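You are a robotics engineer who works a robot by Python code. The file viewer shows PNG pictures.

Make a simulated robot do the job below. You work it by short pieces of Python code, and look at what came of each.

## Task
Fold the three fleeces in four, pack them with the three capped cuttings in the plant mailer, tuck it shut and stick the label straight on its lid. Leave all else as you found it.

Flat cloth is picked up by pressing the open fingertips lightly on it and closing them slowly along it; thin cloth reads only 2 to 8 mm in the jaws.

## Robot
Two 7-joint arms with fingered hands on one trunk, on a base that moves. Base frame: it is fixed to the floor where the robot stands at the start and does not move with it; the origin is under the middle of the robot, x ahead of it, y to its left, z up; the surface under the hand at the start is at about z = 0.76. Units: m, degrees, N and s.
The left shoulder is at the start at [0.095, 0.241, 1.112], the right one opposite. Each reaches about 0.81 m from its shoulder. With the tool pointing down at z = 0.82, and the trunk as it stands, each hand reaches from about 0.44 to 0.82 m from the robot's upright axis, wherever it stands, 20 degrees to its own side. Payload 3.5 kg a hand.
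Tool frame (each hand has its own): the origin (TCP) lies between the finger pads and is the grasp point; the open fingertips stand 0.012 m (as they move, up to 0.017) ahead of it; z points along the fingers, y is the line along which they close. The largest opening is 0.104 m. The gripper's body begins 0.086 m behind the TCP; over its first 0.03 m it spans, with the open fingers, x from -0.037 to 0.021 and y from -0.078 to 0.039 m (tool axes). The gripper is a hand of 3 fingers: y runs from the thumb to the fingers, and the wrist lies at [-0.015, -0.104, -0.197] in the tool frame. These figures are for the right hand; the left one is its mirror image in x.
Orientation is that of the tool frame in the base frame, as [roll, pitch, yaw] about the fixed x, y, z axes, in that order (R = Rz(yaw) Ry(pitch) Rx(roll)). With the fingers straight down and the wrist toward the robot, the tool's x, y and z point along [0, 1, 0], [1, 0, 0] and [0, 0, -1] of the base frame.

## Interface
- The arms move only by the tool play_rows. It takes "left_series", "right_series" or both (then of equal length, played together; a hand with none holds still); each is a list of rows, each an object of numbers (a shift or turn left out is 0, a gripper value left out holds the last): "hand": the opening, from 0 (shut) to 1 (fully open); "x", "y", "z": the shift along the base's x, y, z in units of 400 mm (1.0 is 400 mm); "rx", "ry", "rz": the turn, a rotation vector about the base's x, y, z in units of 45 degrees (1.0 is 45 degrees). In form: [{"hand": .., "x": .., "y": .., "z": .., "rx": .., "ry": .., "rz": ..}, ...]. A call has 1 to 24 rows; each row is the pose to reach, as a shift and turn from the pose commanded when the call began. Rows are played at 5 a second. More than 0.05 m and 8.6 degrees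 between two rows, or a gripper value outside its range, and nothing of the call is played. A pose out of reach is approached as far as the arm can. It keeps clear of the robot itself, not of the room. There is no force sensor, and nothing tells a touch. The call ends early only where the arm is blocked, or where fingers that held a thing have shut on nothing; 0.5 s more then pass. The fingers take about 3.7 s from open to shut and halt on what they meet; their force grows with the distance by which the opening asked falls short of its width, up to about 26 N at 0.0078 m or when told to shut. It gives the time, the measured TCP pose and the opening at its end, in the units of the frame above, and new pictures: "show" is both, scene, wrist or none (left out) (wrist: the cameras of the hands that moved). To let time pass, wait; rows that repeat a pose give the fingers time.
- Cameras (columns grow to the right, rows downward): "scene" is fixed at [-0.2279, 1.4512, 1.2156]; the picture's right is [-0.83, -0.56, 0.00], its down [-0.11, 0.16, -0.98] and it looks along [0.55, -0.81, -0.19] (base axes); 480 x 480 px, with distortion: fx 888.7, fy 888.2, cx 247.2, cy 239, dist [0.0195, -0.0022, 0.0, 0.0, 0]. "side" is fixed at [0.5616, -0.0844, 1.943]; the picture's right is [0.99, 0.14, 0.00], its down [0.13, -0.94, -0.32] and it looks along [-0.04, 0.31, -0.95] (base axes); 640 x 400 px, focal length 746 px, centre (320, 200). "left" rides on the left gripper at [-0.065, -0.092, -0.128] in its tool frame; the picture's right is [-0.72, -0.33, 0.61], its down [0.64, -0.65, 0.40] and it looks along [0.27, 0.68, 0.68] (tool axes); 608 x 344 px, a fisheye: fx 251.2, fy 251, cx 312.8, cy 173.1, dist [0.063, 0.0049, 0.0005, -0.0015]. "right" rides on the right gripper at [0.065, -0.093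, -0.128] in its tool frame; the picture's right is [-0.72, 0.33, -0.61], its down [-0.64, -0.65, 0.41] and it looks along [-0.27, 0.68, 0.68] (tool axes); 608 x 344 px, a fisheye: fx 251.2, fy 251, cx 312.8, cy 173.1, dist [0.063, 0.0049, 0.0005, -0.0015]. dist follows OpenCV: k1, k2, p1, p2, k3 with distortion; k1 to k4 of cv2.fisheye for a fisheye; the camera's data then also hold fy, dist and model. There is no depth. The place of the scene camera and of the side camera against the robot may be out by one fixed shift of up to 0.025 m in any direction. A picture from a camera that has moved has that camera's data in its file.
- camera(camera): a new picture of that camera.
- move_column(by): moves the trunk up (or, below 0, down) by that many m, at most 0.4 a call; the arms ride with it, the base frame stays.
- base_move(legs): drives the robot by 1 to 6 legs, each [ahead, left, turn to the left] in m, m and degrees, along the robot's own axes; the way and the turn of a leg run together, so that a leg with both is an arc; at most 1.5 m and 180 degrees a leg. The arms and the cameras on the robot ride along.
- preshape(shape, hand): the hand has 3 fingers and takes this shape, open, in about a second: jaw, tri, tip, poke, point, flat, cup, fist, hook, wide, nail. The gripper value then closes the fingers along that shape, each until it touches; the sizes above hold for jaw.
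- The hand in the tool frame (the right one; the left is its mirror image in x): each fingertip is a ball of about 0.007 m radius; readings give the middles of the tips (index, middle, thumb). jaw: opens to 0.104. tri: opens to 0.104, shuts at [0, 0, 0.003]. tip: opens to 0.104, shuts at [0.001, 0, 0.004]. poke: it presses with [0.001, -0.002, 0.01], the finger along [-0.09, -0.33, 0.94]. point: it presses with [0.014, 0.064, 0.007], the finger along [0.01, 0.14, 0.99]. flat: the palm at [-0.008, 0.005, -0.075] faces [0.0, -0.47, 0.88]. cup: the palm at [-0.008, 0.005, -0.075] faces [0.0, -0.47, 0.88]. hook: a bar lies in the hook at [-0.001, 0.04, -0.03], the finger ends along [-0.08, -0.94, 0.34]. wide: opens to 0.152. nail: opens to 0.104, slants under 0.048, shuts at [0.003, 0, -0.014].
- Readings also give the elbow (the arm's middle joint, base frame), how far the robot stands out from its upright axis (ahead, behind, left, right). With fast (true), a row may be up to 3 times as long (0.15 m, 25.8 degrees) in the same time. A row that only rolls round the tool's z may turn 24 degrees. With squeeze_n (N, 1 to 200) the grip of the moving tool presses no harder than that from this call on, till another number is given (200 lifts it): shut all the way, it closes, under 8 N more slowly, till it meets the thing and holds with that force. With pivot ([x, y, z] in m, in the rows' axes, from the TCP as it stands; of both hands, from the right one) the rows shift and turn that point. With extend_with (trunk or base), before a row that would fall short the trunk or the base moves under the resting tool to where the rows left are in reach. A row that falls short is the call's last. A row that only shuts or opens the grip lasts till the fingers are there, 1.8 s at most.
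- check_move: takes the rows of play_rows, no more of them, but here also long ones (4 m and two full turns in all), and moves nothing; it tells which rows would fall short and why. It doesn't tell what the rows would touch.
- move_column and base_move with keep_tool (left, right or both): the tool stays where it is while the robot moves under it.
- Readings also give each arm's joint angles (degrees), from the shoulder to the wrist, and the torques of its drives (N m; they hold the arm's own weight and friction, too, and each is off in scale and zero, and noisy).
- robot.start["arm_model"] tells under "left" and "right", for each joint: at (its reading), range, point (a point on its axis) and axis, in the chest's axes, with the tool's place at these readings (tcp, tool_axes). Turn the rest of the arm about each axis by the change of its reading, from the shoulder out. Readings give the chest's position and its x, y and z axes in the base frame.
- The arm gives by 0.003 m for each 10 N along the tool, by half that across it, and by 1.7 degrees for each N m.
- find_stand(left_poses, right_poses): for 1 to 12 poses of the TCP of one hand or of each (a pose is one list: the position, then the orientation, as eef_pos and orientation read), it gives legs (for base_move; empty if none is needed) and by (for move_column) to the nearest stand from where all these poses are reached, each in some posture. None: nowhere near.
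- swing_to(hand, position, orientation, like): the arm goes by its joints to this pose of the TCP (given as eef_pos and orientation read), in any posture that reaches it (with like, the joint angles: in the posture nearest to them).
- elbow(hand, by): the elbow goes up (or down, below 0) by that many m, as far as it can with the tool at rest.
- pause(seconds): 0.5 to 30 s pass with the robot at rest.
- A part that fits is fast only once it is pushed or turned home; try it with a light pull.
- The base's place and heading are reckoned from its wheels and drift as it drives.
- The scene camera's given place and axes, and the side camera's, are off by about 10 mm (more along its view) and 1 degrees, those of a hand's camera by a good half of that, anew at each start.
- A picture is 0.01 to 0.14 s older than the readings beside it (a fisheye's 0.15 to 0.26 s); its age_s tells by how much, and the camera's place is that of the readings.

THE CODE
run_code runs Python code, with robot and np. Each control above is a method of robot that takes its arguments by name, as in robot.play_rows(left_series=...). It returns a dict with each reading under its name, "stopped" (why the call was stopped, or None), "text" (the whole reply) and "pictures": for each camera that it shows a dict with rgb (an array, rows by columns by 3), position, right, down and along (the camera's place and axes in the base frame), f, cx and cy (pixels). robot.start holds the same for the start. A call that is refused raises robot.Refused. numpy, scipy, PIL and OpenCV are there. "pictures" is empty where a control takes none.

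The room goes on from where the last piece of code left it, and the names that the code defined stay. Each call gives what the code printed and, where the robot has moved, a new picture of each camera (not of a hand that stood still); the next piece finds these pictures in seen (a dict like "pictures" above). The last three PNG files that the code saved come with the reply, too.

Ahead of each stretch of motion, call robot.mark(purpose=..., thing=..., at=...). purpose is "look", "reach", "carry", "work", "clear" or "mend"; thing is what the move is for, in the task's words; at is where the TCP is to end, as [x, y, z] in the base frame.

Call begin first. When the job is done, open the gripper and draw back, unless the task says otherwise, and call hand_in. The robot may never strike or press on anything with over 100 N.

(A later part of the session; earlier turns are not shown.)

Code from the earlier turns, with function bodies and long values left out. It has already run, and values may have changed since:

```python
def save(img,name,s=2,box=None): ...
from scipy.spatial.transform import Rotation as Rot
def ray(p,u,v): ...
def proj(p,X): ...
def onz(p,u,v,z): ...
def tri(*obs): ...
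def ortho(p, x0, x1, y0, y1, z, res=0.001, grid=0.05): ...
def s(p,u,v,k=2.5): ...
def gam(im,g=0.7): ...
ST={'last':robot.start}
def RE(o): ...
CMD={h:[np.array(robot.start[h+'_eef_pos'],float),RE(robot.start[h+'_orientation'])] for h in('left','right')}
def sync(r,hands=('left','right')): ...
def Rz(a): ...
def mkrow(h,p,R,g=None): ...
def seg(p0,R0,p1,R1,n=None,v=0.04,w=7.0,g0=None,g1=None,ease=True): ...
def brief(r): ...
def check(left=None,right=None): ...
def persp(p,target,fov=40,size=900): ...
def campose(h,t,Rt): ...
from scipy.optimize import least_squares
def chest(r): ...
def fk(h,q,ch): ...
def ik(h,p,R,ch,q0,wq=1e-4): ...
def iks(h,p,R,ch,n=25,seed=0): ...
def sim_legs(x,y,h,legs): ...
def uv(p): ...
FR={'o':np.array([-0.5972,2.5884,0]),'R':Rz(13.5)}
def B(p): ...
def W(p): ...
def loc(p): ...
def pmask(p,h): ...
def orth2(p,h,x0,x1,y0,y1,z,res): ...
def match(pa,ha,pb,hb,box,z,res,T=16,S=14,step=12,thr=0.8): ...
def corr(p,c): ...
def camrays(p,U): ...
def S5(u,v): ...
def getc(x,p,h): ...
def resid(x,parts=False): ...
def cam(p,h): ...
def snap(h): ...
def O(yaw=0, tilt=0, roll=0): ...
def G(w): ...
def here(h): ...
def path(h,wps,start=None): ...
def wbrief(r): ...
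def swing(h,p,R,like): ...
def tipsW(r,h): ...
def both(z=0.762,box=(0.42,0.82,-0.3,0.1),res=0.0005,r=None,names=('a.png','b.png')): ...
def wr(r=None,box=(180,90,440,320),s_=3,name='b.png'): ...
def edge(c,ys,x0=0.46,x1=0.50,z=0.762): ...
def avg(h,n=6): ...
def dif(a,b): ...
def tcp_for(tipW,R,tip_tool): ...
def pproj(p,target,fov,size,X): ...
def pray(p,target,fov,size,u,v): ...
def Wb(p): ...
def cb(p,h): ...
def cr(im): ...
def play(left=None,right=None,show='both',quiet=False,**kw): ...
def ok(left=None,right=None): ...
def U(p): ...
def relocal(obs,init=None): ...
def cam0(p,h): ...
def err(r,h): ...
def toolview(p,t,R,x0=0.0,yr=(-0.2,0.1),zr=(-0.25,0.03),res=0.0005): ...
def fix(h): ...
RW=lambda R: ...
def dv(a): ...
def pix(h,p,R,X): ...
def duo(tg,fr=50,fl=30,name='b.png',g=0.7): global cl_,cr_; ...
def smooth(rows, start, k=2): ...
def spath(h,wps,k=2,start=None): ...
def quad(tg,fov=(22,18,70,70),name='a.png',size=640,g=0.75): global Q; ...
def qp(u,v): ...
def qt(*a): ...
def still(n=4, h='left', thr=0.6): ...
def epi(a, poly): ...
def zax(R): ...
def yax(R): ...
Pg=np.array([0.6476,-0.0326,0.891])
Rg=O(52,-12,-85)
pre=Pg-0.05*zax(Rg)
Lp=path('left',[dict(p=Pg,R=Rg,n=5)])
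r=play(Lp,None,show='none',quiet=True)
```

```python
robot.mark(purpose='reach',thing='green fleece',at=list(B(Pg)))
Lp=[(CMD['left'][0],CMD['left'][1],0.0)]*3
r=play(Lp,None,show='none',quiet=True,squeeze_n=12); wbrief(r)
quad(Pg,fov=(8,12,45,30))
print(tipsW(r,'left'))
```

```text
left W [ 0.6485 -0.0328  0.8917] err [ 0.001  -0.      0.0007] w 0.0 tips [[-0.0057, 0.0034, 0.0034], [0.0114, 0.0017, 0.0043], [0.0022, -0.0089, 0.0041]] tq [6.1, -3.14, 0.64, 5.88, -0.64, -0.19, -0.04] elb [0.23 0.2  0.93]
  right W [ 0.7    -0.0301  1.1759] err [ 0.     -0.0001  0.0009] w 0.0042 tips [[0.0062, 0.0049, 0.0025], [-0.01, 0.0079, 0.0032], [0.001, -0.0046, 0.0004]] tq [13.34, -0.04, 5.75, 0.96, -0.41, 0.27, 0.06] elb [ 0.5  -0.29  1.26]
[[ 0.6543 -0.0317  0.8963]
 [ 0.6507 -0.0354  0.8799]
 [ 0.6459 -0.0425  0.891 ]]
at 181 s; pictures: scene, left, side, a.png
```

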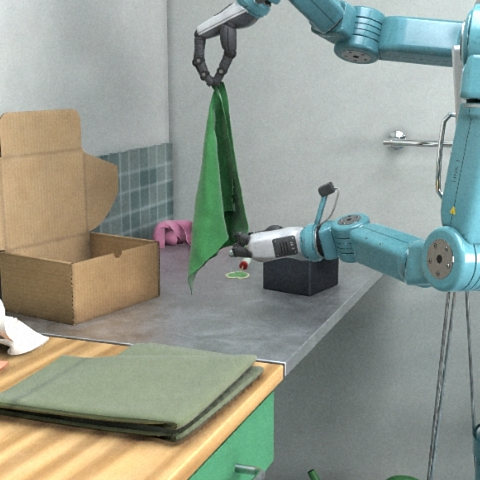

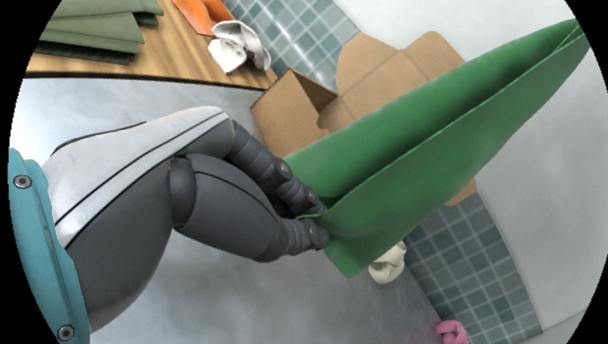

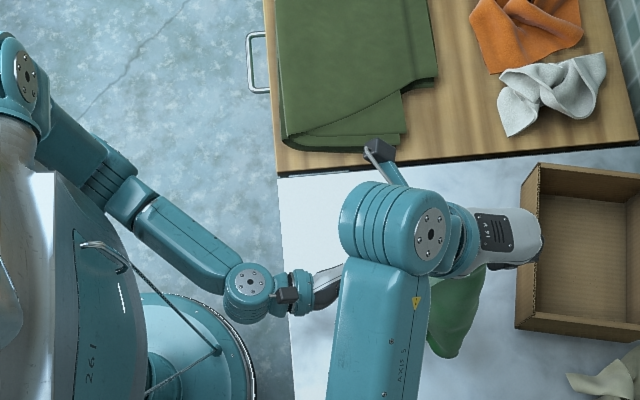

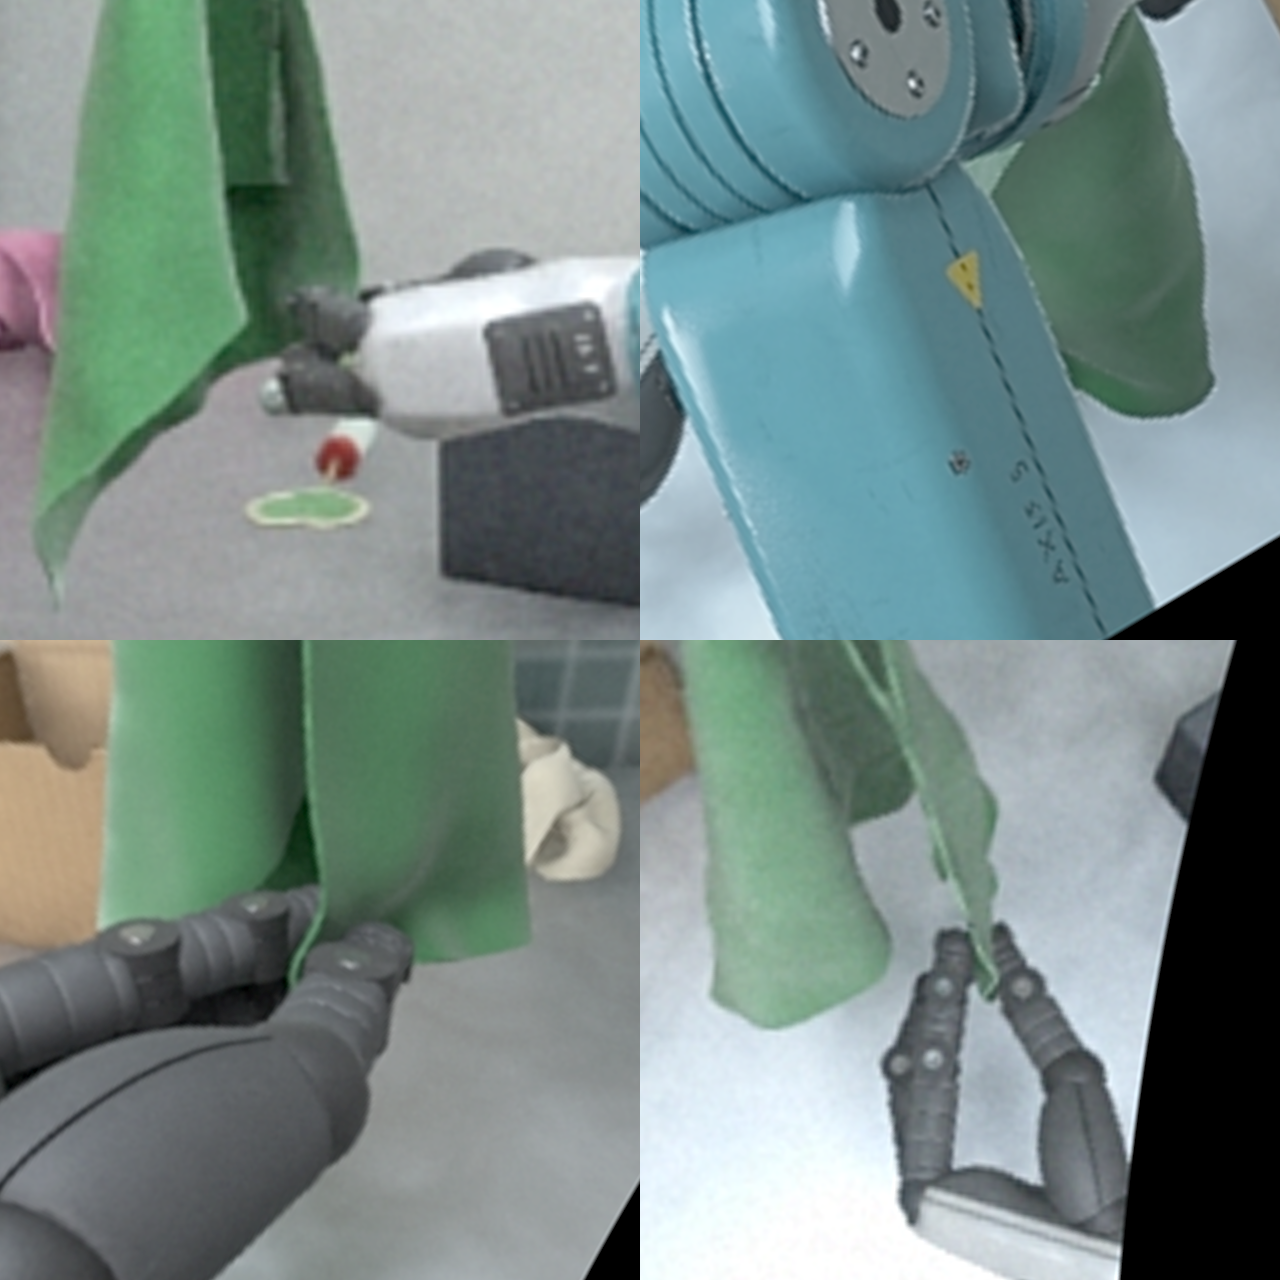

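```python
quad(np.array([0.695,-0.035,1.14]),fov=(5,8,25,45),size=700)
```

```text
at 183 s; pictures: a.png
```

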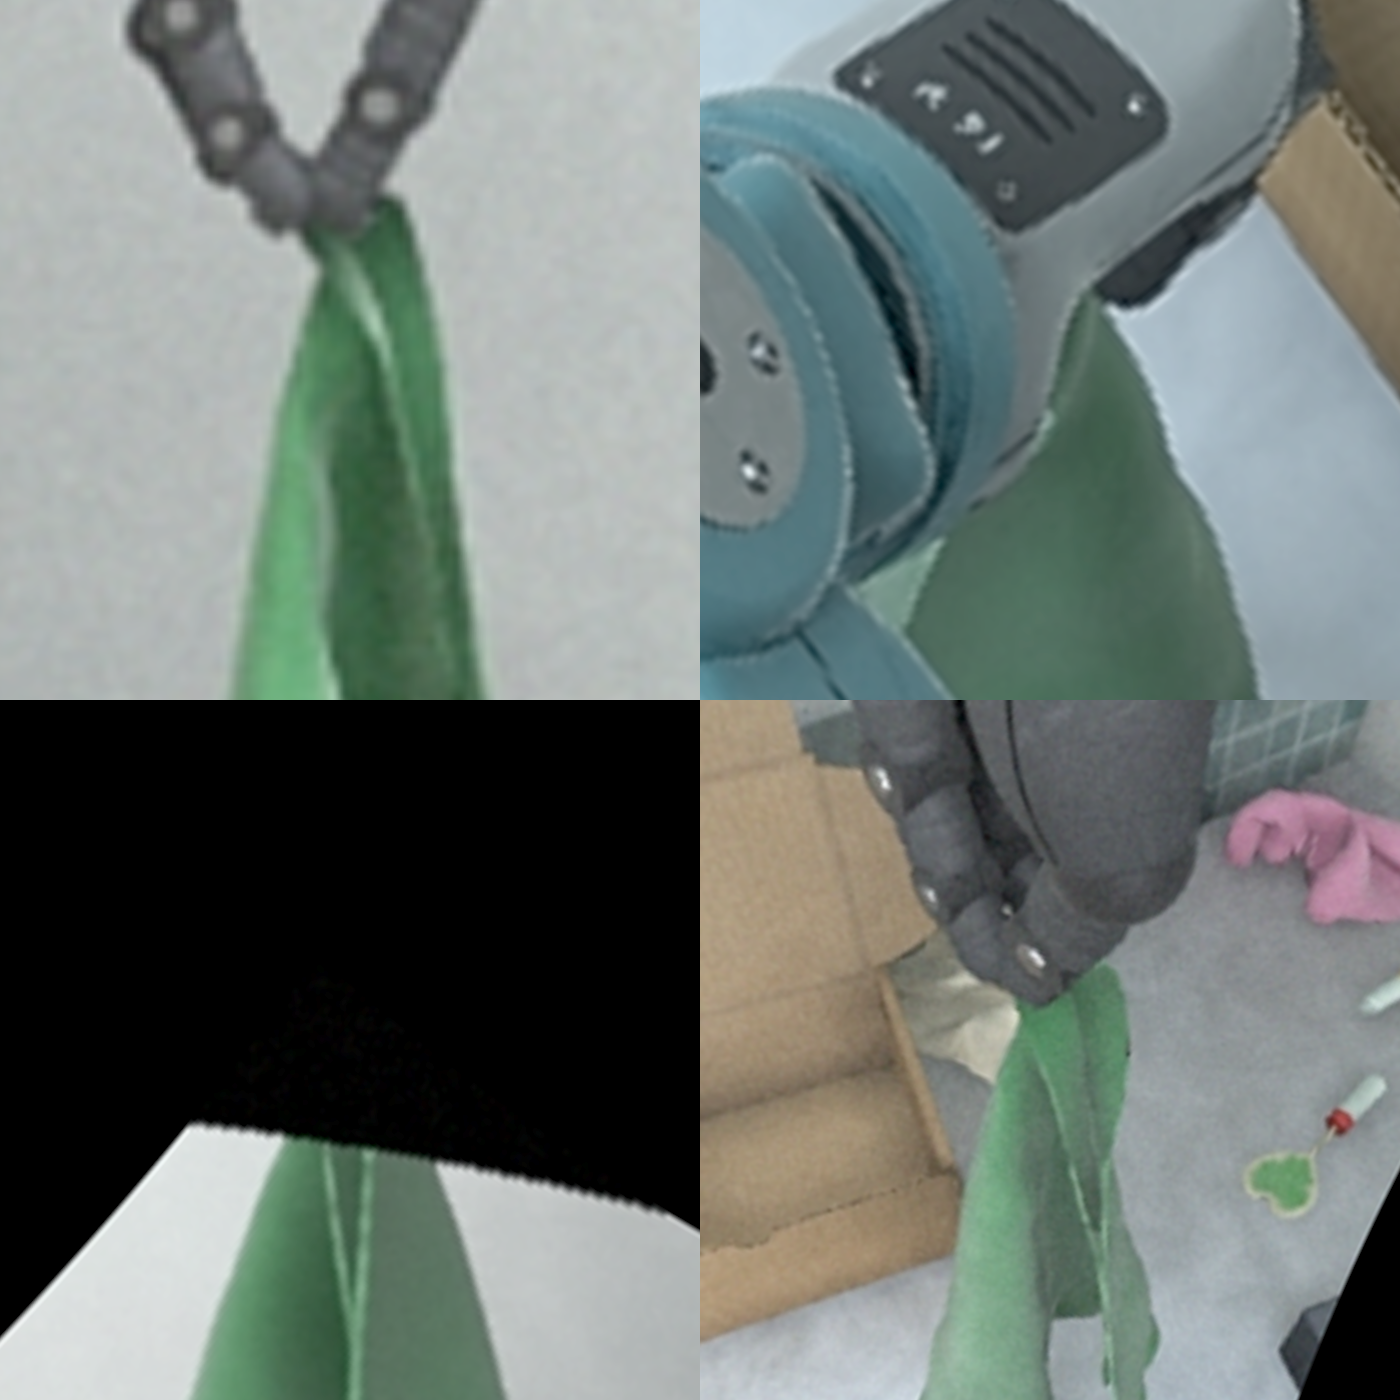

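```python
def arc2(pL0,pR0,pL1,pR1,RL0,RR0,RL1,RR1,n,dmid=None):
    # both hands: the line between them turns, its middle goes straight
    pL0,pR0,pL1,pR1=map(np.array,(pL0,pR0,pL1,pR1))
    d0=pL0-pR0; d1=pL1-pR1; l0,l1=np.linalg.norm(d0),np.linalg.norm(d1)
    ax=np.cross(d0,d1); an=np.arctan2(np.linalg.norm(ax),d0@d1); ax/=np.linalg.norm(ax)+1e-12
    L=[];R=[]
    for i in range(1,n+1):
        t=i/n; t=0.5*t+0.5*t*t*(3-2*t)
        l=l0+(l1-l0)*t
        if dmid is not None: l+=(dmid-(l0+l1)/2)*np.sin(np.pi*t)
        d=Rot.from_rotvec(ax*an*t).apply(d0/l0)*l; c=(pL0+pR0)/2*(1-t)+(pL1+pR1)/2*t
        L.append((B(c+d/2),Rot.from_rotvec((RL1*RL0.inv()).as_rotvec()*t)*RL0,None))
        R.append((B(c-d/2),Rot.from_rotvec((RR1*RR0.inv()).as_rotvec()*t)*RR0,None))
    return L,R
def here(h): return W(CMD[h][0])
pL1=np.array([0.67,0.17,1.11]); pR1=np.array([0.67,-0.10,1.11])
Lp,Rp=arc2(here('left'),here('right'),pL1,pR1,CMD['left'][1],CMD['right'][1],O(0,15),O(0,15),18,dmid=0.26)
print([np.round(W(q[0]),3) for q in Lp[::4]],[np.round(W(q[0]),3) for q in Rp[::4]])
if ok(Lp,Rp):
    robot.mark(purpose='work',thing='green fleece',at=list(B(pL1)))
    r=play(Lp,Rp,show='none',quiet=True); wbrief(r)
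    still(3)
    quad(np.array([0.67,0.035,0.98]),fov=(20,30,100,100),size=700)
```

```text
[array([ 0.648, -0.023,  0.895]), array([0.65 , 0.032, 0.926]), array([0.655, 0.093, 0.981]), array([0.662, 0.141, 1.046]), array([0.669, 0.167, 1.101])] [array([ 0.7  , -0.035,  1.176]), array([ 0.696, -0.064,  1.176]), array([ 0.689, -0.09 ,  1.162]), array([ 0.679, -0.102,  1.138]), array([ 0.671, -0.101,  1.114])]
left hand would fall short: row 8, 9, 10, 11, 12, 13, 14, 15, 16, 17, 18 (row 8: joint 5 at its end (1 is at the shoulder); short by 0.011 m and 3.0 degrees; another posture of the arm reaches the last pose; with extend_with the robot looks for a place from which the rows are in reach)
left fingertips at the last pose, as now bent (base frame): [[0.603, 0.296, 1.108], [0.598, 0.313, 1.107], [0.59, 0.302, 1.105]]
right fingertips at the last pose, as now bent (base frame): [[0.661, 0.045, 1.11], [0.667, 0.03, 1.11], [0.653, 0.038, 1.109]]
at 183 s; pictures: scene, side
```

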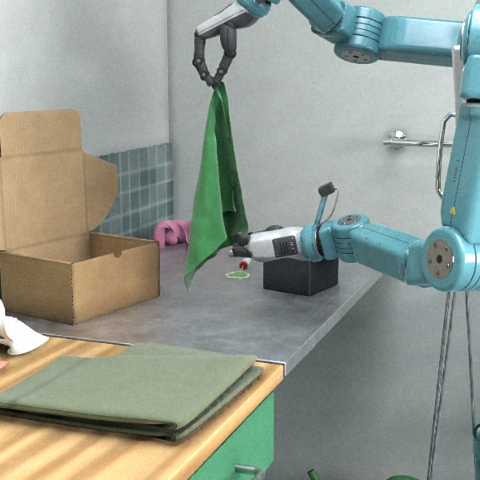

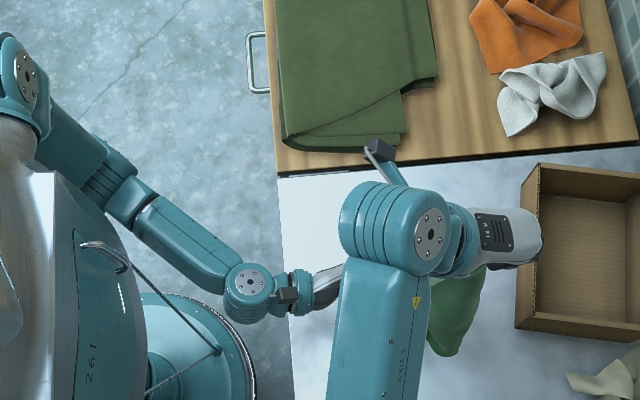

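```python
r=ST['last']; ch=chest(r)
def qs(h): return np.array(ST['last'][h+'_joint angles'],float)
def angs(R):
    M=(FR['R'].inv()*R).as_matrix(); return np.round(M[:,2],2),np.round(M[:,1],2)
def jturn(h,rows,qlike,q0=None):
    # orientation along the joint-space line to the last pose
    ch=chest(ST['last']); q0=qs(h) if q0 is None else q0
    q1,e=ik(h,rows[-1][0],rows[-1][1],ch,np.array(qlike,float),wq=3e-4)
    n=len(rows); out=[]
    R0m=fk(h,q0,ch)[1]; R1m=fk(h,q1,ch)[1]
    e0=(CMD[h][1]*R0m.inv()).as_rotvec(); e1=(rows[-1][1]*R1m.inv()).as_rotvec()
    for i,(p,R,g) in enumerate(rows):
        t=(i+1)/n; t=0.5*t+0.5*t*t*(3-2*t)
        out.append((p,Rot.from_rotvec(e0*(1-t)+e1*t)*fk(h,q0+(q1-q0)*t,ch)[1],g))
    return out,q1,e
Lp,Rp=arc2(here('left'),here('right'),pL1,pR1,CMD['left'][1],CMD['right'][1],O(0,15),O(0,15),22,dmid=0.26)
for like in ([60,30,-55,110,60,-90,55],[40,40,-30,120,70,-95,30],[75,45,-55,128,45,-95,62]):
    L2,q1,e=jturn('left',Lp,like)
    print(np.round(q1),e, max((L2[i][1]*L2[i-1][1].inv()).magnitude()*57.3 for i in range(1,len(L2))))
    print([angs(q[1]) for q in L2[::4]])
    print(ok(L2,Rp))
```

```text
[ 68.  48. -48. 123.  39. -90.  55.] 3.0352359187908505e-05 8.791456190411736
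[(array([ 0.74, -0.67, -0.03]), array([ 0.66,  0.74, -0.16])), (array([ 0.44, -0.89,  0.14]), array([0.88, 0.46, 0.14])), (array([ 0.01, -1.  , -0.1 ]), array([ 0.89, -0.03,  0.45])), (array([-0.11, -0.78, -0.62]), array([ 0.82, -0.42,  0.39])), (array([ 0.07, -0.37, -0.93]), array([ 0.9 , -0.37,  0.22])), (array([ 0.23, -0.05, -0.97]), array([ 0.97, -0.06,  0.24]))]
left hand would fall short: row 17, 18, 19, 20, 21, 22 (row 17: joint 3, 7 at its end (1 is at the shoulder); short by 0.005 m and 3.0 degrees; another posture of the arm reaches the last pose; with extend_with the robot looks for a place from which the rows are in reach)
left fingertips at the last pose, as now bent (base frame): [[0.603, 0.296, 1.108], [0.598, 0.313, 1.107], [0.59, 0.302, 1.105]]
right fingertips at the last pose, as now bent (base frame): [[0.661, 0.045, 1.11], [0.667, 0.03, 1.11], [0.653, 0.038, 1.109]]
False
[ 57.  38. -32. 123.  32. -98.  44.] 5.331149859897447e-05 8.717863224703287
[(array([ 0.75, -0.67, -0.03]), array([ 0.65,  0.74, -0.16])), (array([ 0.47, -0.87,  0.13]), array([0.86, 0.48, 0.15])), (array([ 0.07, -0.99, -0.1 ]), array([0.87, 0.01, 0.48])), (array([-0.03, -0.79, -0.62]), array([ 0.8 , -0.39,  0.46])), (array([ 0.13, -0.37, -0.92]), array([ 0.89, -0.36,  0.27])), (array([ 0.25, -0.05, -0.97]), array([ 0.97, -0.07,  0.25]))]
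left hand would fall short: row 17, 18, 19, 20, 21, 22 (row 17: joint 3 at its end (1 is at the shoulder); short by 0.009 m and 5.0 degrees; another posture of the arm reaches the last pose; with extend_with the robot looks for a place from which the rows are in reach)
left fingertips at the last pose, as now bent (base frame): [[0.603, 0.296, 1.108], [0.598, 0.313, 1.107], [0.59, 0.302, 1.105]]
right fingertips at the last pose, as now bent (base frame): [[0.661, 0.045, 1.11], [0.667, 0.03, 1.11], [0.653, 0.038, 1.109]]
False
[ 73.  51. -54. 123.  41. -87.  58.] 1.5012983194684028e-05 8.860403439322026
[(array([ 0.74, -0.67, -0.03]), array([ 0.66,  0.74, -0.16])), (array([ 0.43, -0.89,  0.14]), array([0.88, 0.45, 0.14])), (array([-0.01, -1.  , -0.1 ]), array([ 0.9 , -0.05,  0.44])), (array([-0.13, -0.77, -0.62]), array([ 0.82, -0.44,  0.37])), (array([ 0.05, -0.37, -0.93]), array([ 0.91, -0.37,  0.2 ])), (array([ 0.23, -0.05, -0.97]), array([ 0.97, -0.06,  0.23]))]
left hand would fall short: row 17, 18, 19, 20, 21, 22 (row 17: joint 3, 7 at its end (1 is at the shoulder); short by 0.005 m and 3.0 degrees; another posture of the arm reaches the last pose; with extend_with the robot looks for a place from which the rows are in reach)
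left fingertips at the last pose, as now bent (base frame): [[0.603, 0.296, 1.108], [0.598, 0.313, 1.107], [0.59, 0.302, 1.105]]
right fingertips at the last pose, as now bent (base frame): [[0.661, 0.045, 1.11], [0.667, 0.03, 1.11], [0.653, 0.038, 1.109]]
False
at 183 s; pictures: scene, side
```

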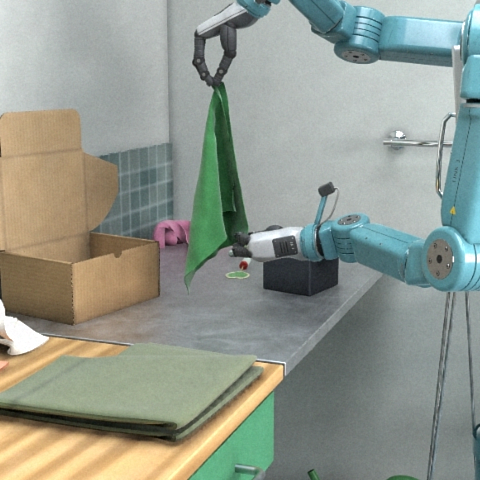

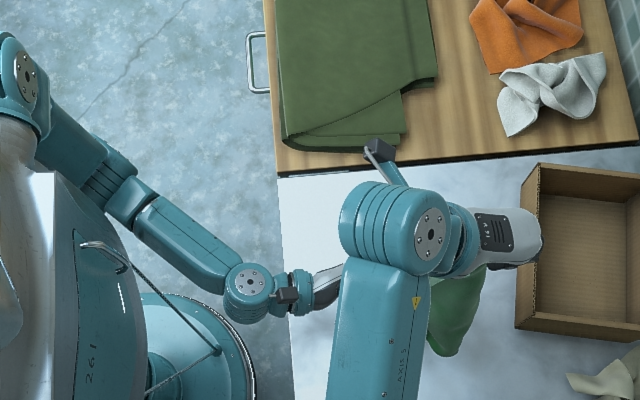

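```python
def sm(t): t=np.clip(t,0,1); return t*t*(3-2*t)
def jturn2(h,rows,qlike,a6=(0,0.7),a57=(0.4,1.0),aarm=(0.3,1.0),q0=None,R0=None):
    ch=chest(ST['last']); q0=qs(h) if q0 is None else q0; R0=CMD[h][1] if R0 is None else R0
    q1,e=ik(h,rows[-1][0],rows[-1][1],ch,np.array(qlike,float),wq=3e-4)
    n=len(rows); out=[]; QQ=[]
    e0=(R0*fk(h,q0,ch)[1].inv()).as_rotvec(); e1=(rows[-1][1]*fk(h,q1,ch)[1].inv()).as_rotvec()
    f=lambda t,a:(lambda x:0.6*x+0.4*sm(x))(np.clip((t-a[0])/(a[1]-a[0]),0,1))
    for i,(p,R,g) in enumerate(rows):
        t=(i+1)/n; q=q0.copy()
        q[5]+=(q1[5]-q0[5])*f(t,a6); q[[4,6]]+=(q1-q0)[[4,6]]*f(t,a57); q[:4]+=(q1-q0)[:4]*f(t,aarm)
        qa=q[:4].copy()
        s_=least_squares(lambda x:np.r_[fk(h,np.r_[x,q[4:]],ch)[0]-p,1e-4*(x-qa)],qa); q[:4]=s_.x; QQ.append(q)
        out.append((p,Rot.from_rotvec(e0*(1-t)+e1*t)*fk(h,q,ch)[1],g))
    return out,np.array(QQ)
def stepmax(rows,h):
    Rr=[CMD[h][1]]+[q[1] for q in rows]; P=[CMD[h][0]]+[q[0] for q in rows]
    return round(max((Rr[i]*Rr[i-1].inv()).magnitude()*57.3 for i in range(1,len(Rr))),1), round(max(np.linalg.norm(P[i]-P[i-1]) for i in range(1,len(P))),3)
def okq(left=None,right=None):
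    import io,contextlib
    b=io.StringIO()
    with contextlib.redirect_stdout(b): v=ok(left,right)
    return v,b.getvalue().split('\n')[0][:170]
Lp,Rp=arc2(here('left'),here('right'),pL1,pR1,CMD['left'][1],CMD['right'][1],O(0,20),O(0,20),24,dmid=0.26)
res={}
for like in ([60,30,-55,110,60,-90,55],[30,40,-10,120,60,-100,20]):
  for a6,a57,aa in (((0,0.7),(0.4,1),(0.3,1)),((0,0.8),(0.3,1),(0,1)),((0,1),(0.45,1),(0.4,1)),((0,1),(0,0.6),(0.4,1)),((0,0.6),(0,1),(0.4,1))):
    L2,QQ=jturn2('left',Lp,like,a6,a57,aa)
    v=okq(L2,Rp); res[(like[0],a6,a57,aa)]=(L2,QQ,v[0])
    print(like[0],a6,a57,aa,stepmax(L2,'left'),v)
```

```text
60 (0, 0.7) (0.4, 1) (0.3, 1) (9.6, np.float64(0.016)) (True, '')
60 (0, 0.8) (0.3, 1) (0, 1) (8.6, np.float64(0.016)) (True, '')
60 (0, 1) (0.45, 1) (0.4, 1) (11.1, np.float64(0.016)) (True, '')
60 (0, 1) (0, 0.6) (0.4, 1) (9.3, np.float64(0.016)) (False, 'left hand would fall short: row 17, 18, 19, 20, 21, 22, 23, 24 (row 17: joint 3, 5 at its end (1 is at the shoulder); short by 0.016 m and 6.0 degrees; another posture of')
60 (0, 0.6) (0, 1) (0.4, 1) (9.6, np.float64(0.016)) (True, '')
30 (0, 0.7) (0.4, 1) (0.3, 1) (10.4, np.float64(0.016)) (True, '')
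30 (0, 0.8) (0.3, 1) (0, 1) (9.1, np.float64(0.016)) (True, '')
30 (0, 1) (0.45, 1) (0.4, 1) (10.4, np.float64(0.016)) (True, '')
30 (0, 1) (0, 0.6) (0.4, 1) (7.9, np.float64(0.016)) (False, 'left hand would fall short: row 17, 18, 19, 20, 21, 22, 23, 24 (row 17: joint 3, 5 at its end (1 is at the shoulder); short by 0.014 m and 4.0 degrees; another posture of')
30 (0, 0.6) (0, 1) (0.4, 1) (10.0, np.float64(0.016)) (False, 'left hand would fall short: row 15, 16, 17, 18, 19, 20, 21, 22, 23, 24 (row 15: joint 3, 7 at its end (1 is at the shoulder); short by 0.016 m and 6.0 degrees; another po')
at 183 s; pictures: scene, side
```

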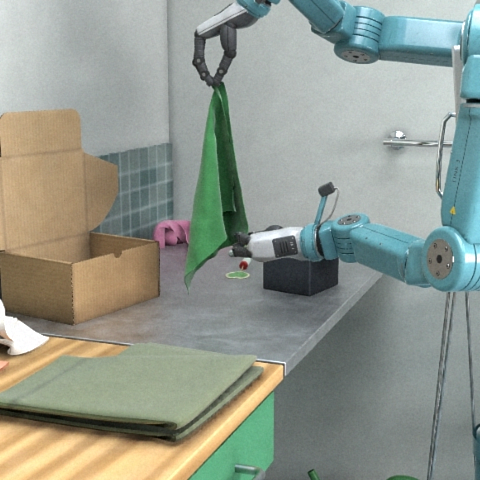

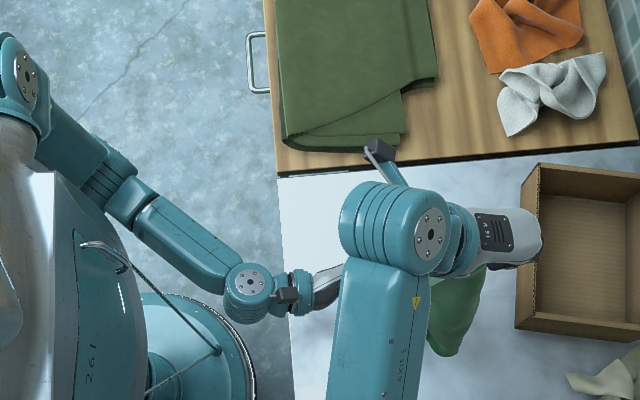

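```python
Lp,Rp=arc2(here('left'),here('right'),pL1,pR1,CMD['left'][1],CMD['right'][1],O(0,20),O(0,20),28,dmid=0.26)
L2,QQ=jturn2('left',Lp,[60,30,-55,110,60,-90,55],(0,0.8),(0.3,1),(0,1))
print(stepmax(L2,'left'))
for q,row in list(zip(QQ,L2))[::3]:
    pts=fk('left',q,ch)[2]; print(np.round(q),np.round(W(pts[5]),2),np.round(W(pts[3]),2),angs(row[1])[0], np.round(W(row[0]+row[1].apply([-0.065,-0.092,-0.128])),2))
if ok(L2,Rp) and min(W(fk('left',q,ch)[2][5])[2] for q in QQ)>0.83:
    robot.mark(purpose='work',thing='green fleece',at=list(B(pL1)))
    r=play(L2,Rp,show='none',quiet=True); wbrief(r); print(qs('left'),qs('right'))
    still(3)
    quad(np.array([0.67,0.035,0.98]),fov=(20,30,100,100),size=700)
```

```text
(7.4, np.float64(0.014))
[  8.   8. -43.  95. 114.  39.  -9.] [0.43 0.03 0.91] [0.22 0.21 0.93] [ 0.74 -0.66 -0.08] [ 0.5  -0.    0.98]
[  9.  17. -40.  98. 114.  25.  -9.] [0.44 0.09 0.91] [0.23 0.26 0.94] [ 0.6  -0.79 -0.08] [0.5  0.04 0.98]
[ 13.  29. -37.  99. 114.   7.  -9.] [0.48 0.17 0.92] [0.25 0.32 0.97] [ 0.39 -0.9  -0.16] [0.51 0.09 0.99]
[ 22.  39. -36.  98. 110. -14.  -5.] [0.52 0.24 0.97] [0.28 0.37 1.01] [ 0.15 -0.92 -0.35] [0.53 0.14 1.02]
[ 34.  45. -37.  97.  98. -34.   4.] [0.57 0.27 1.05] [0.32 0.39 1.05] [-0.04 -0.8  -0.6 ] [0.55 0.17 1.07]
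[ 46.  47. -37.  99.  84. -54.  15.] [0.59 0.28 1.14] [0.35 0.4  1.08] [-0.13 -0.58 -0.81] [0.56 0.17 1.13]
[ 56.  46. -39. 104.  70. -72.  27.] [0.59 0.25 1.21] [0.37 0.4  1.11] [-0.11 -0.33 -0.94] [0.57 0.15 1.17]
[ 62.  44. -41. 111.  55. -86.  39.] [0.57 0.21 1.26] [0.39 0.39 1.12] [-0.01 -0.13 -0.99] [0.56 0.12 1.2 ]
[ 64.  47. -44. 121.  42. -87.  49.] [0.53 0.19 1.26] [0.39 0.4  1.14] [ 0.19 -0.04 -0.98] [0.55 0.11 1.2 ]
[ 65.  50. -47. 126.  33. -87.  57.] [0.5  0.19 1.26] [0.38 0.41 1.14] [ 0.34  0.   -0.94] [0.54 0.1  1.2 ]
  left W [0.6699 0.1703 1.1108] err [-0.0002  0.0002  0.0008] w 0.0 tips [[-0.0057, 0.0019, 0.0045], [0.0115, 0.0012, 0.0043], [0.0028, -0.009, 0.0033]] tq [11.33, 1.91, 5.53, 0.91, -0.68, 0.43, 0.02] elb [0.38 0.42 1.17]
  right W [ 0.6699 -0.1006  1.1106] err [ 0.     -0.0006  0.0006] w 0.0039 tips [[0.0062, 0.0049, 0.0025], [-0.0093, 0.0052, 0.0021], [0.0003, -0.0023, 0.0008]] tq [12.01, 0.04, 6.09, 0.47, -0.55, 0.07, 0.05] elb [ 0.48 -0.39  1.21]
[ 72.4  53.2 -56.5 126.5  35.3 -83.5  61.7] [ 90.5  24.9 -78.8 116.   32.2 -96.3  81.6]
diff 123.7 None | diff 127.8 None |
at 192 s; pictures: scene, right, left, side, a.png
```

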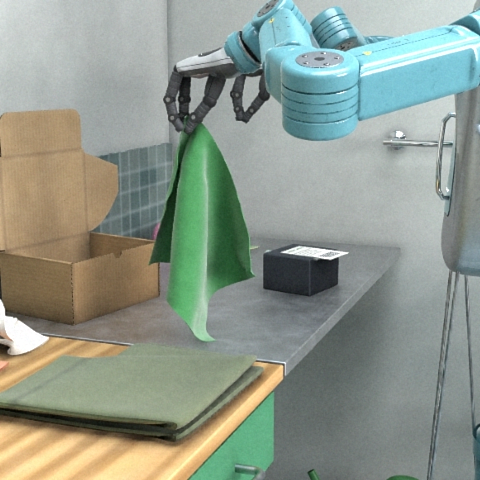

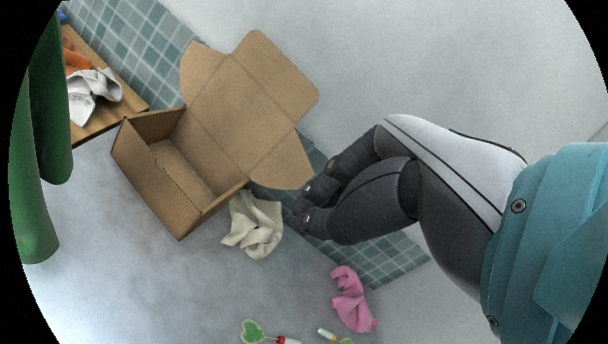

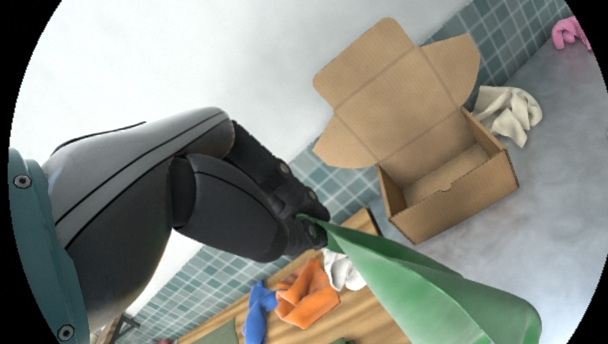

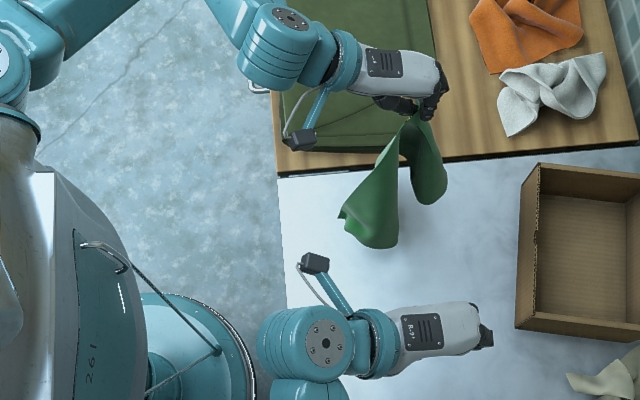

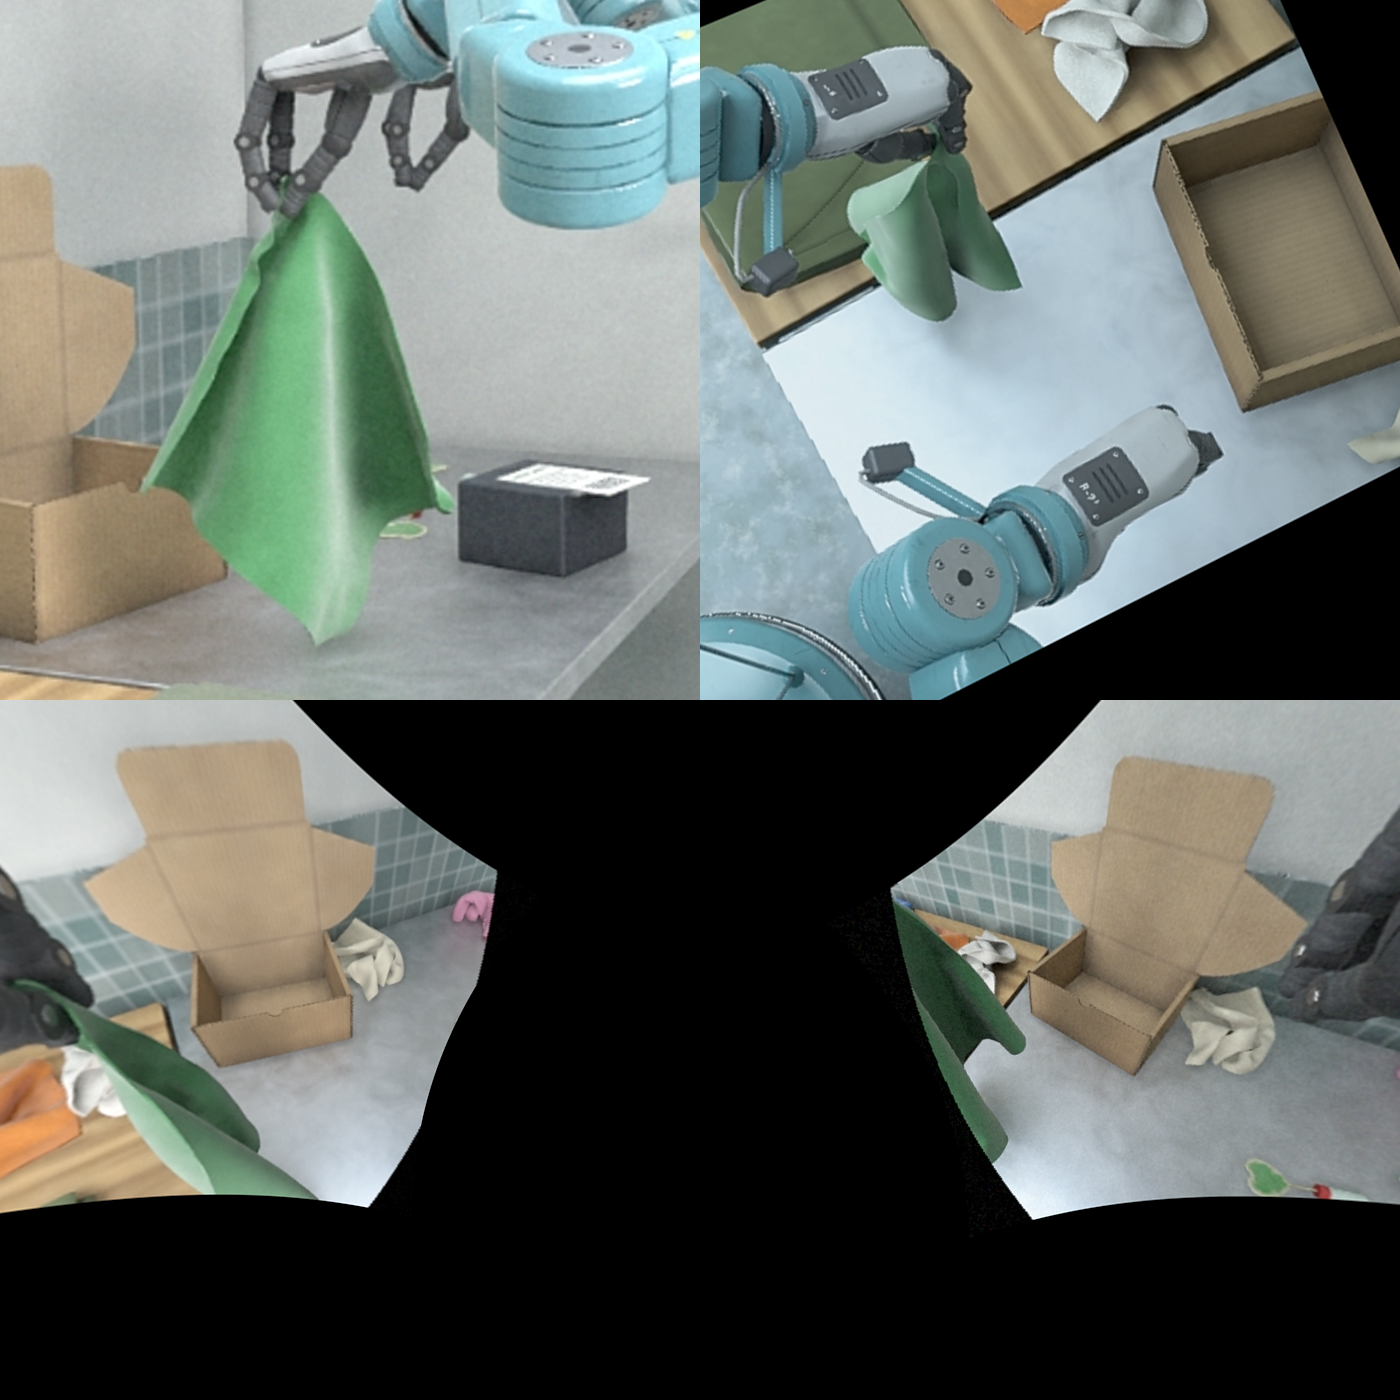

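```python
still(5)
quad(np.array([0.66,0.15,0.94]),fov=(16,18,90,70),size=760)
```

```text
diff 64.4 None | diff 59.0 None | diff 35.9 None | diff 51.6 None |
at 198 s; pictures: a.png
```

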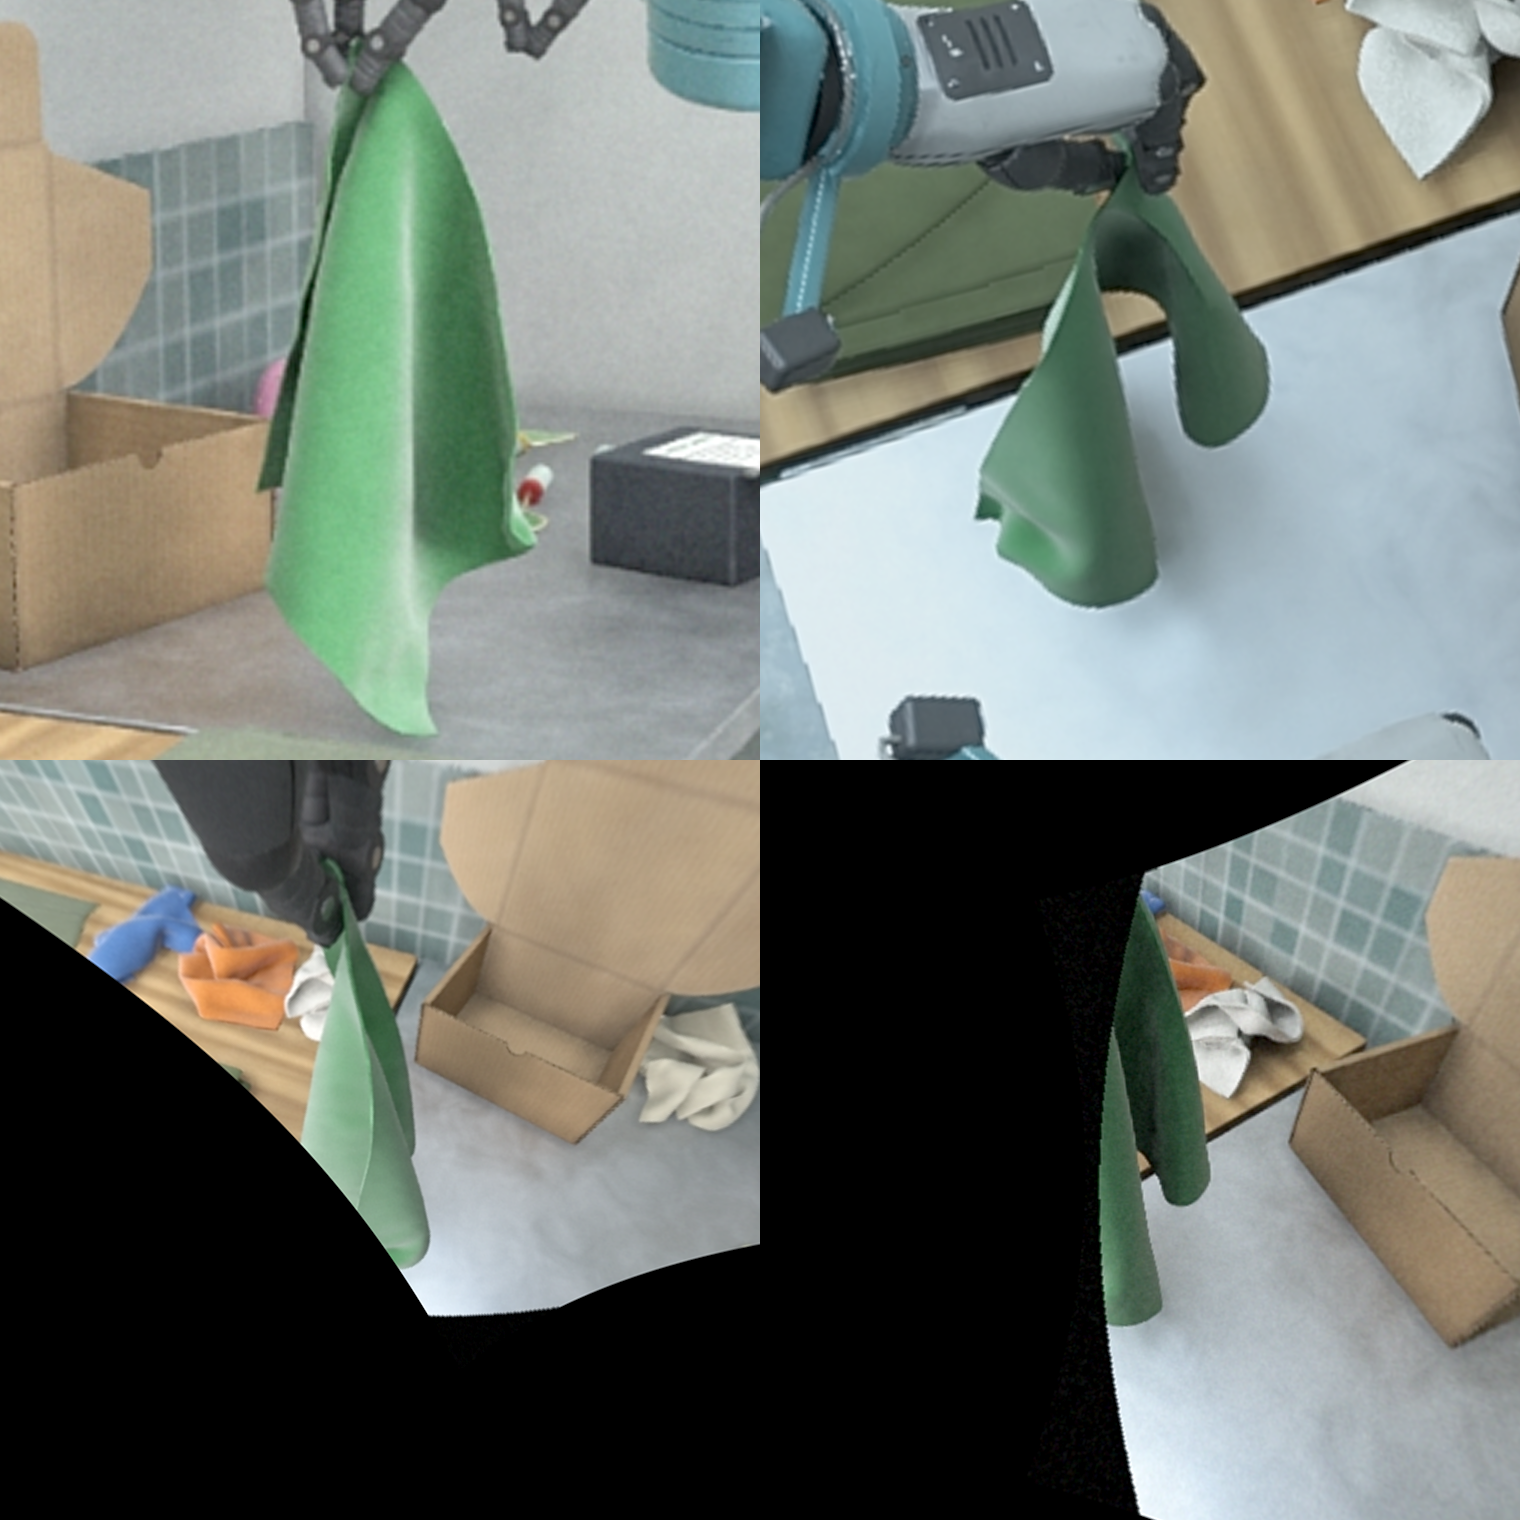

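```python
print('A',qt((533,545),(997,550)), qt((507,545),(976,518)))
print('left',here('left'))
for yaw,tilt,roll,p in ((70,5,0,(0.66,0.10,1.19)),(90,10,0,(0.66,0.10,1.19)),(90,0,-20,(0.66,0.10,1.19)),(70,20,0,(0.66,0.12,1.17)),(90,-10,0,(0.66,0.12,1.17)),(90,-20,-20,(0.66,0.12,1.17)),(90,-20,20,(0.66,0.12,1.17)),(90,0,20,(0.66,0.12,1.17)),(90,0,30,(0.70,0.12,1.17))):
    Lp=path('left',[dict(p=p,R=O(yaw,tilt,roll))])
    print(yaw,tilt,roll,angs(O(yaw,tilt,roll)),len(Lp),okq(Lp,None))
```

```text
A (array([0.579 , 0.1269, 0.8513]), [0.0009, 0.0009]) (array([0.5805, 0.1465, 0.8547]), [0.0067, 0.0067])
left [0.67 0.17 1.11]
70 5 0 (array([ 0.03,  0.08, -1.  ]), array([0.34, 0.94, 0.09])) 13 (True, '')
90 10 0 (array([ 0.  ,  0.17, -0.98]), array([0.  , 0.98, 0.17])) 17 (True, '')
90 0 -20 (array([ 0.34, -0.  , -0.94]), array([0., 1., 0.])) 17 (True, '')
70 20 0 (array([ 0.12,  0.32, -0.94]), array([0.32, 0.88, 0.34])) 13 (True, '')
90 -10 0 (array([-0.  , -0.17, -0.98]), array([ 0.  ,  0.98, -0.17])) 17 (True, '')
90 -20 -20 (array([ 0.34, -0.32, -0.88]), array([ 0.  ,  0.94, -0.34])) 18 (True, '')
90 -20 20 (array([-0.34, -0.32, -0.88]), array([ 0.  ,  0.94, -0.34])) 18 (True, '')
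90 0 20 (array([-0.34,  0.  , -0.94]), array([0., 1., 0.])) 18 (True, '')
90 0 30 (array([-0.5 ,  0.  , -0.87]), array([0., 1., 0.])) 18 (False, 'left hand would fall short: row 15, 16, 17, 18 (row 15: joint 3, 6 at its end (1 is at the shoulder); short by 0.004 m and 4.0 degrees; no clear posture reaches the last ')
at 199 s; pictures: scene, side
```

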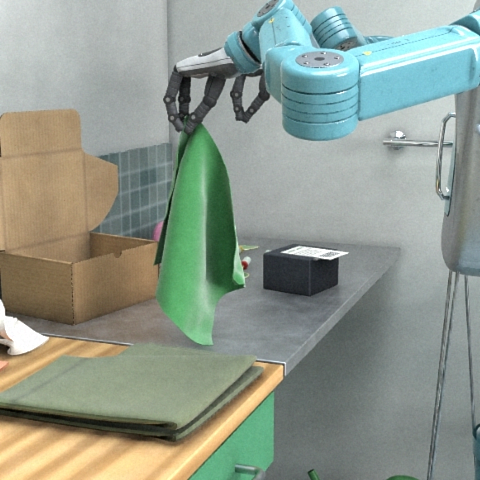

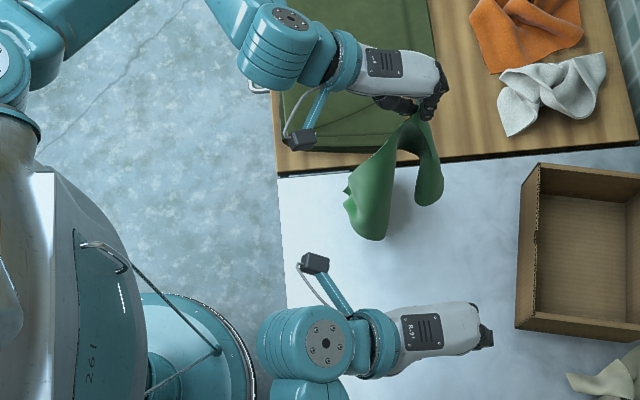

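```python
def HZ(h,head,pitch=10,bank=0):
    # hand held sideways: fingers head that way, pitched down; index on top
    z=np.array([np.cos(np.radians(head))*np.cos(np.radians(pitch)),np.sin(np.radians(head))*np.cos(np.radians(pitch)),-np.sin(np.radians(pitch))])
    up=np.array([0,0,1.]); x=up-z*(up@z); x/=np.linalg.norm(x)
    if h=='left': x=-x
    y=np.cross(z,x)
    return FR['R']*Rot.from_matrix(np.stack([x,y,z],1))*Rot.from_euler('z',bank,degrees=True)
pLh=np.array([0.70,0.07,1.19]); RLh=O(90,0,0)
pRs=np.array([0.62,-0.10,0.95]); RRs=HZ('right',25,12)
Lp=path('left',[dict(p=pLh,R=RLh,n=24)])
Rp=path('right',[dict(p=pRs,R=RRs,n=24,g0=0.0,g1=G(0.035))])
print(stepmax(Rp,'right'),okq(Lp,Rp))
for m,q,e in iks('right',B(pRs),RRs,ch,n=14): print(round(m),np.round(q),np.round(W(e),2))
```

```text
(4.7, np.float64(0.009)) (True, '')
25 [  3.   2. -44. 109. 109.  62. -30.] [ 0.2  -0.28  0.93]
21 [  5.   4. -46. 109. -69. -64. 151.] [ 0.21 -0.29  0.93]
21 [  6.   5. -47. 109. -69. -65. 151.] [ 0.21 -0.29  0.93]
0 [-13. -23. -23. 109.  95.  30. -39.] [ 0.13 -0.16  0.97]
0 [ 39.  20. -84. 109. -46. -98. 172.] [ 0.36 -0.36  0.99]
0 [  58.   18. -105.  109.  -29. -110. -172.] [ 0.42 -0.36  1.05]
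0 [  70.   14. -118.  109.  -15. -115. -159.] [ 0.46 -0.34  1.09]
0 [  58.   18. -105.  109.  -29. -110. -172.] [ 0.42 -0.36  1.05]
at 199 s; pictures: scene, side
```

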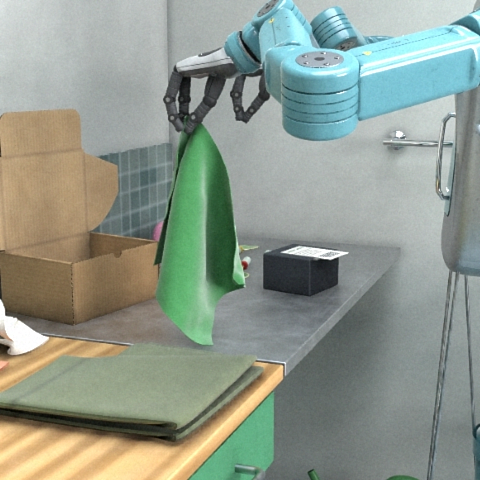

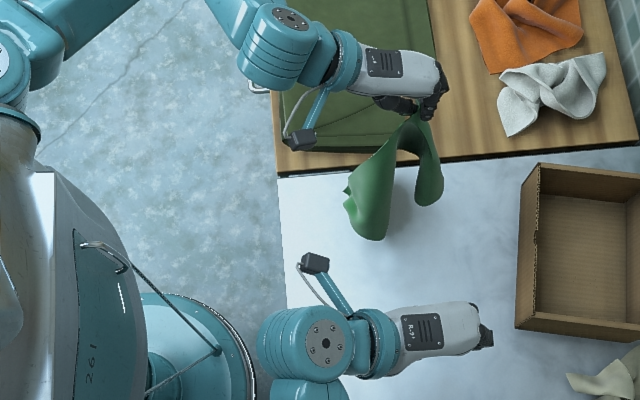

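```python
robot.mark(purpose='reach',thing='green fleece',at=list(B(pRs)))
r=play(Lp,Rp,show='none',quiet=True); wbrief(r); print(qs('left'),qs('right'))
still(5,'right')
quad(np.array([0.69,0.03,0.97]),fov=(16,18,90,70),size=760)
```

```text
left W [0.7004 0.0694 1.1909] err [ 0.0005 -0.0005  0.0009] w 0.0 tips [[-0.0059, 0.0035, 0.0042], [0.0116, 0.0001, 0.0043], [0.001, -0.008, 0.003]] tq [15.72, 1.96, 2.51, -2.75, -0.62, -0.22, 0.06] elb [0.46 0.13 1.36]
  right W [ 0.6197 -0.1     0.9512] err [-0.0003 -0.0001  0.0012] w 0.0349 tips [[0.0064, 0.0234, 0.0039], [-0.0104, 0.0234, 0.004], [-0.0004, -0.0258, 0.0033]] tq [6.45, -2.28, 3.23, 4.53, -0.72, 0.08, 0.02] elb [ 0.31 -0.36  0.96]
[ 123.3   -7.  -118.2   40.7  100.4 -115.4  123.5] [ 27.4  17.5 -71.4 108.8 -54.3 -88.7 163.8]
diff 29.6 None | diff 27.2 None | diff 14.4 None | diff 21.0 None |
at 204 s; pictures: scene, right, left, side, a.png
```

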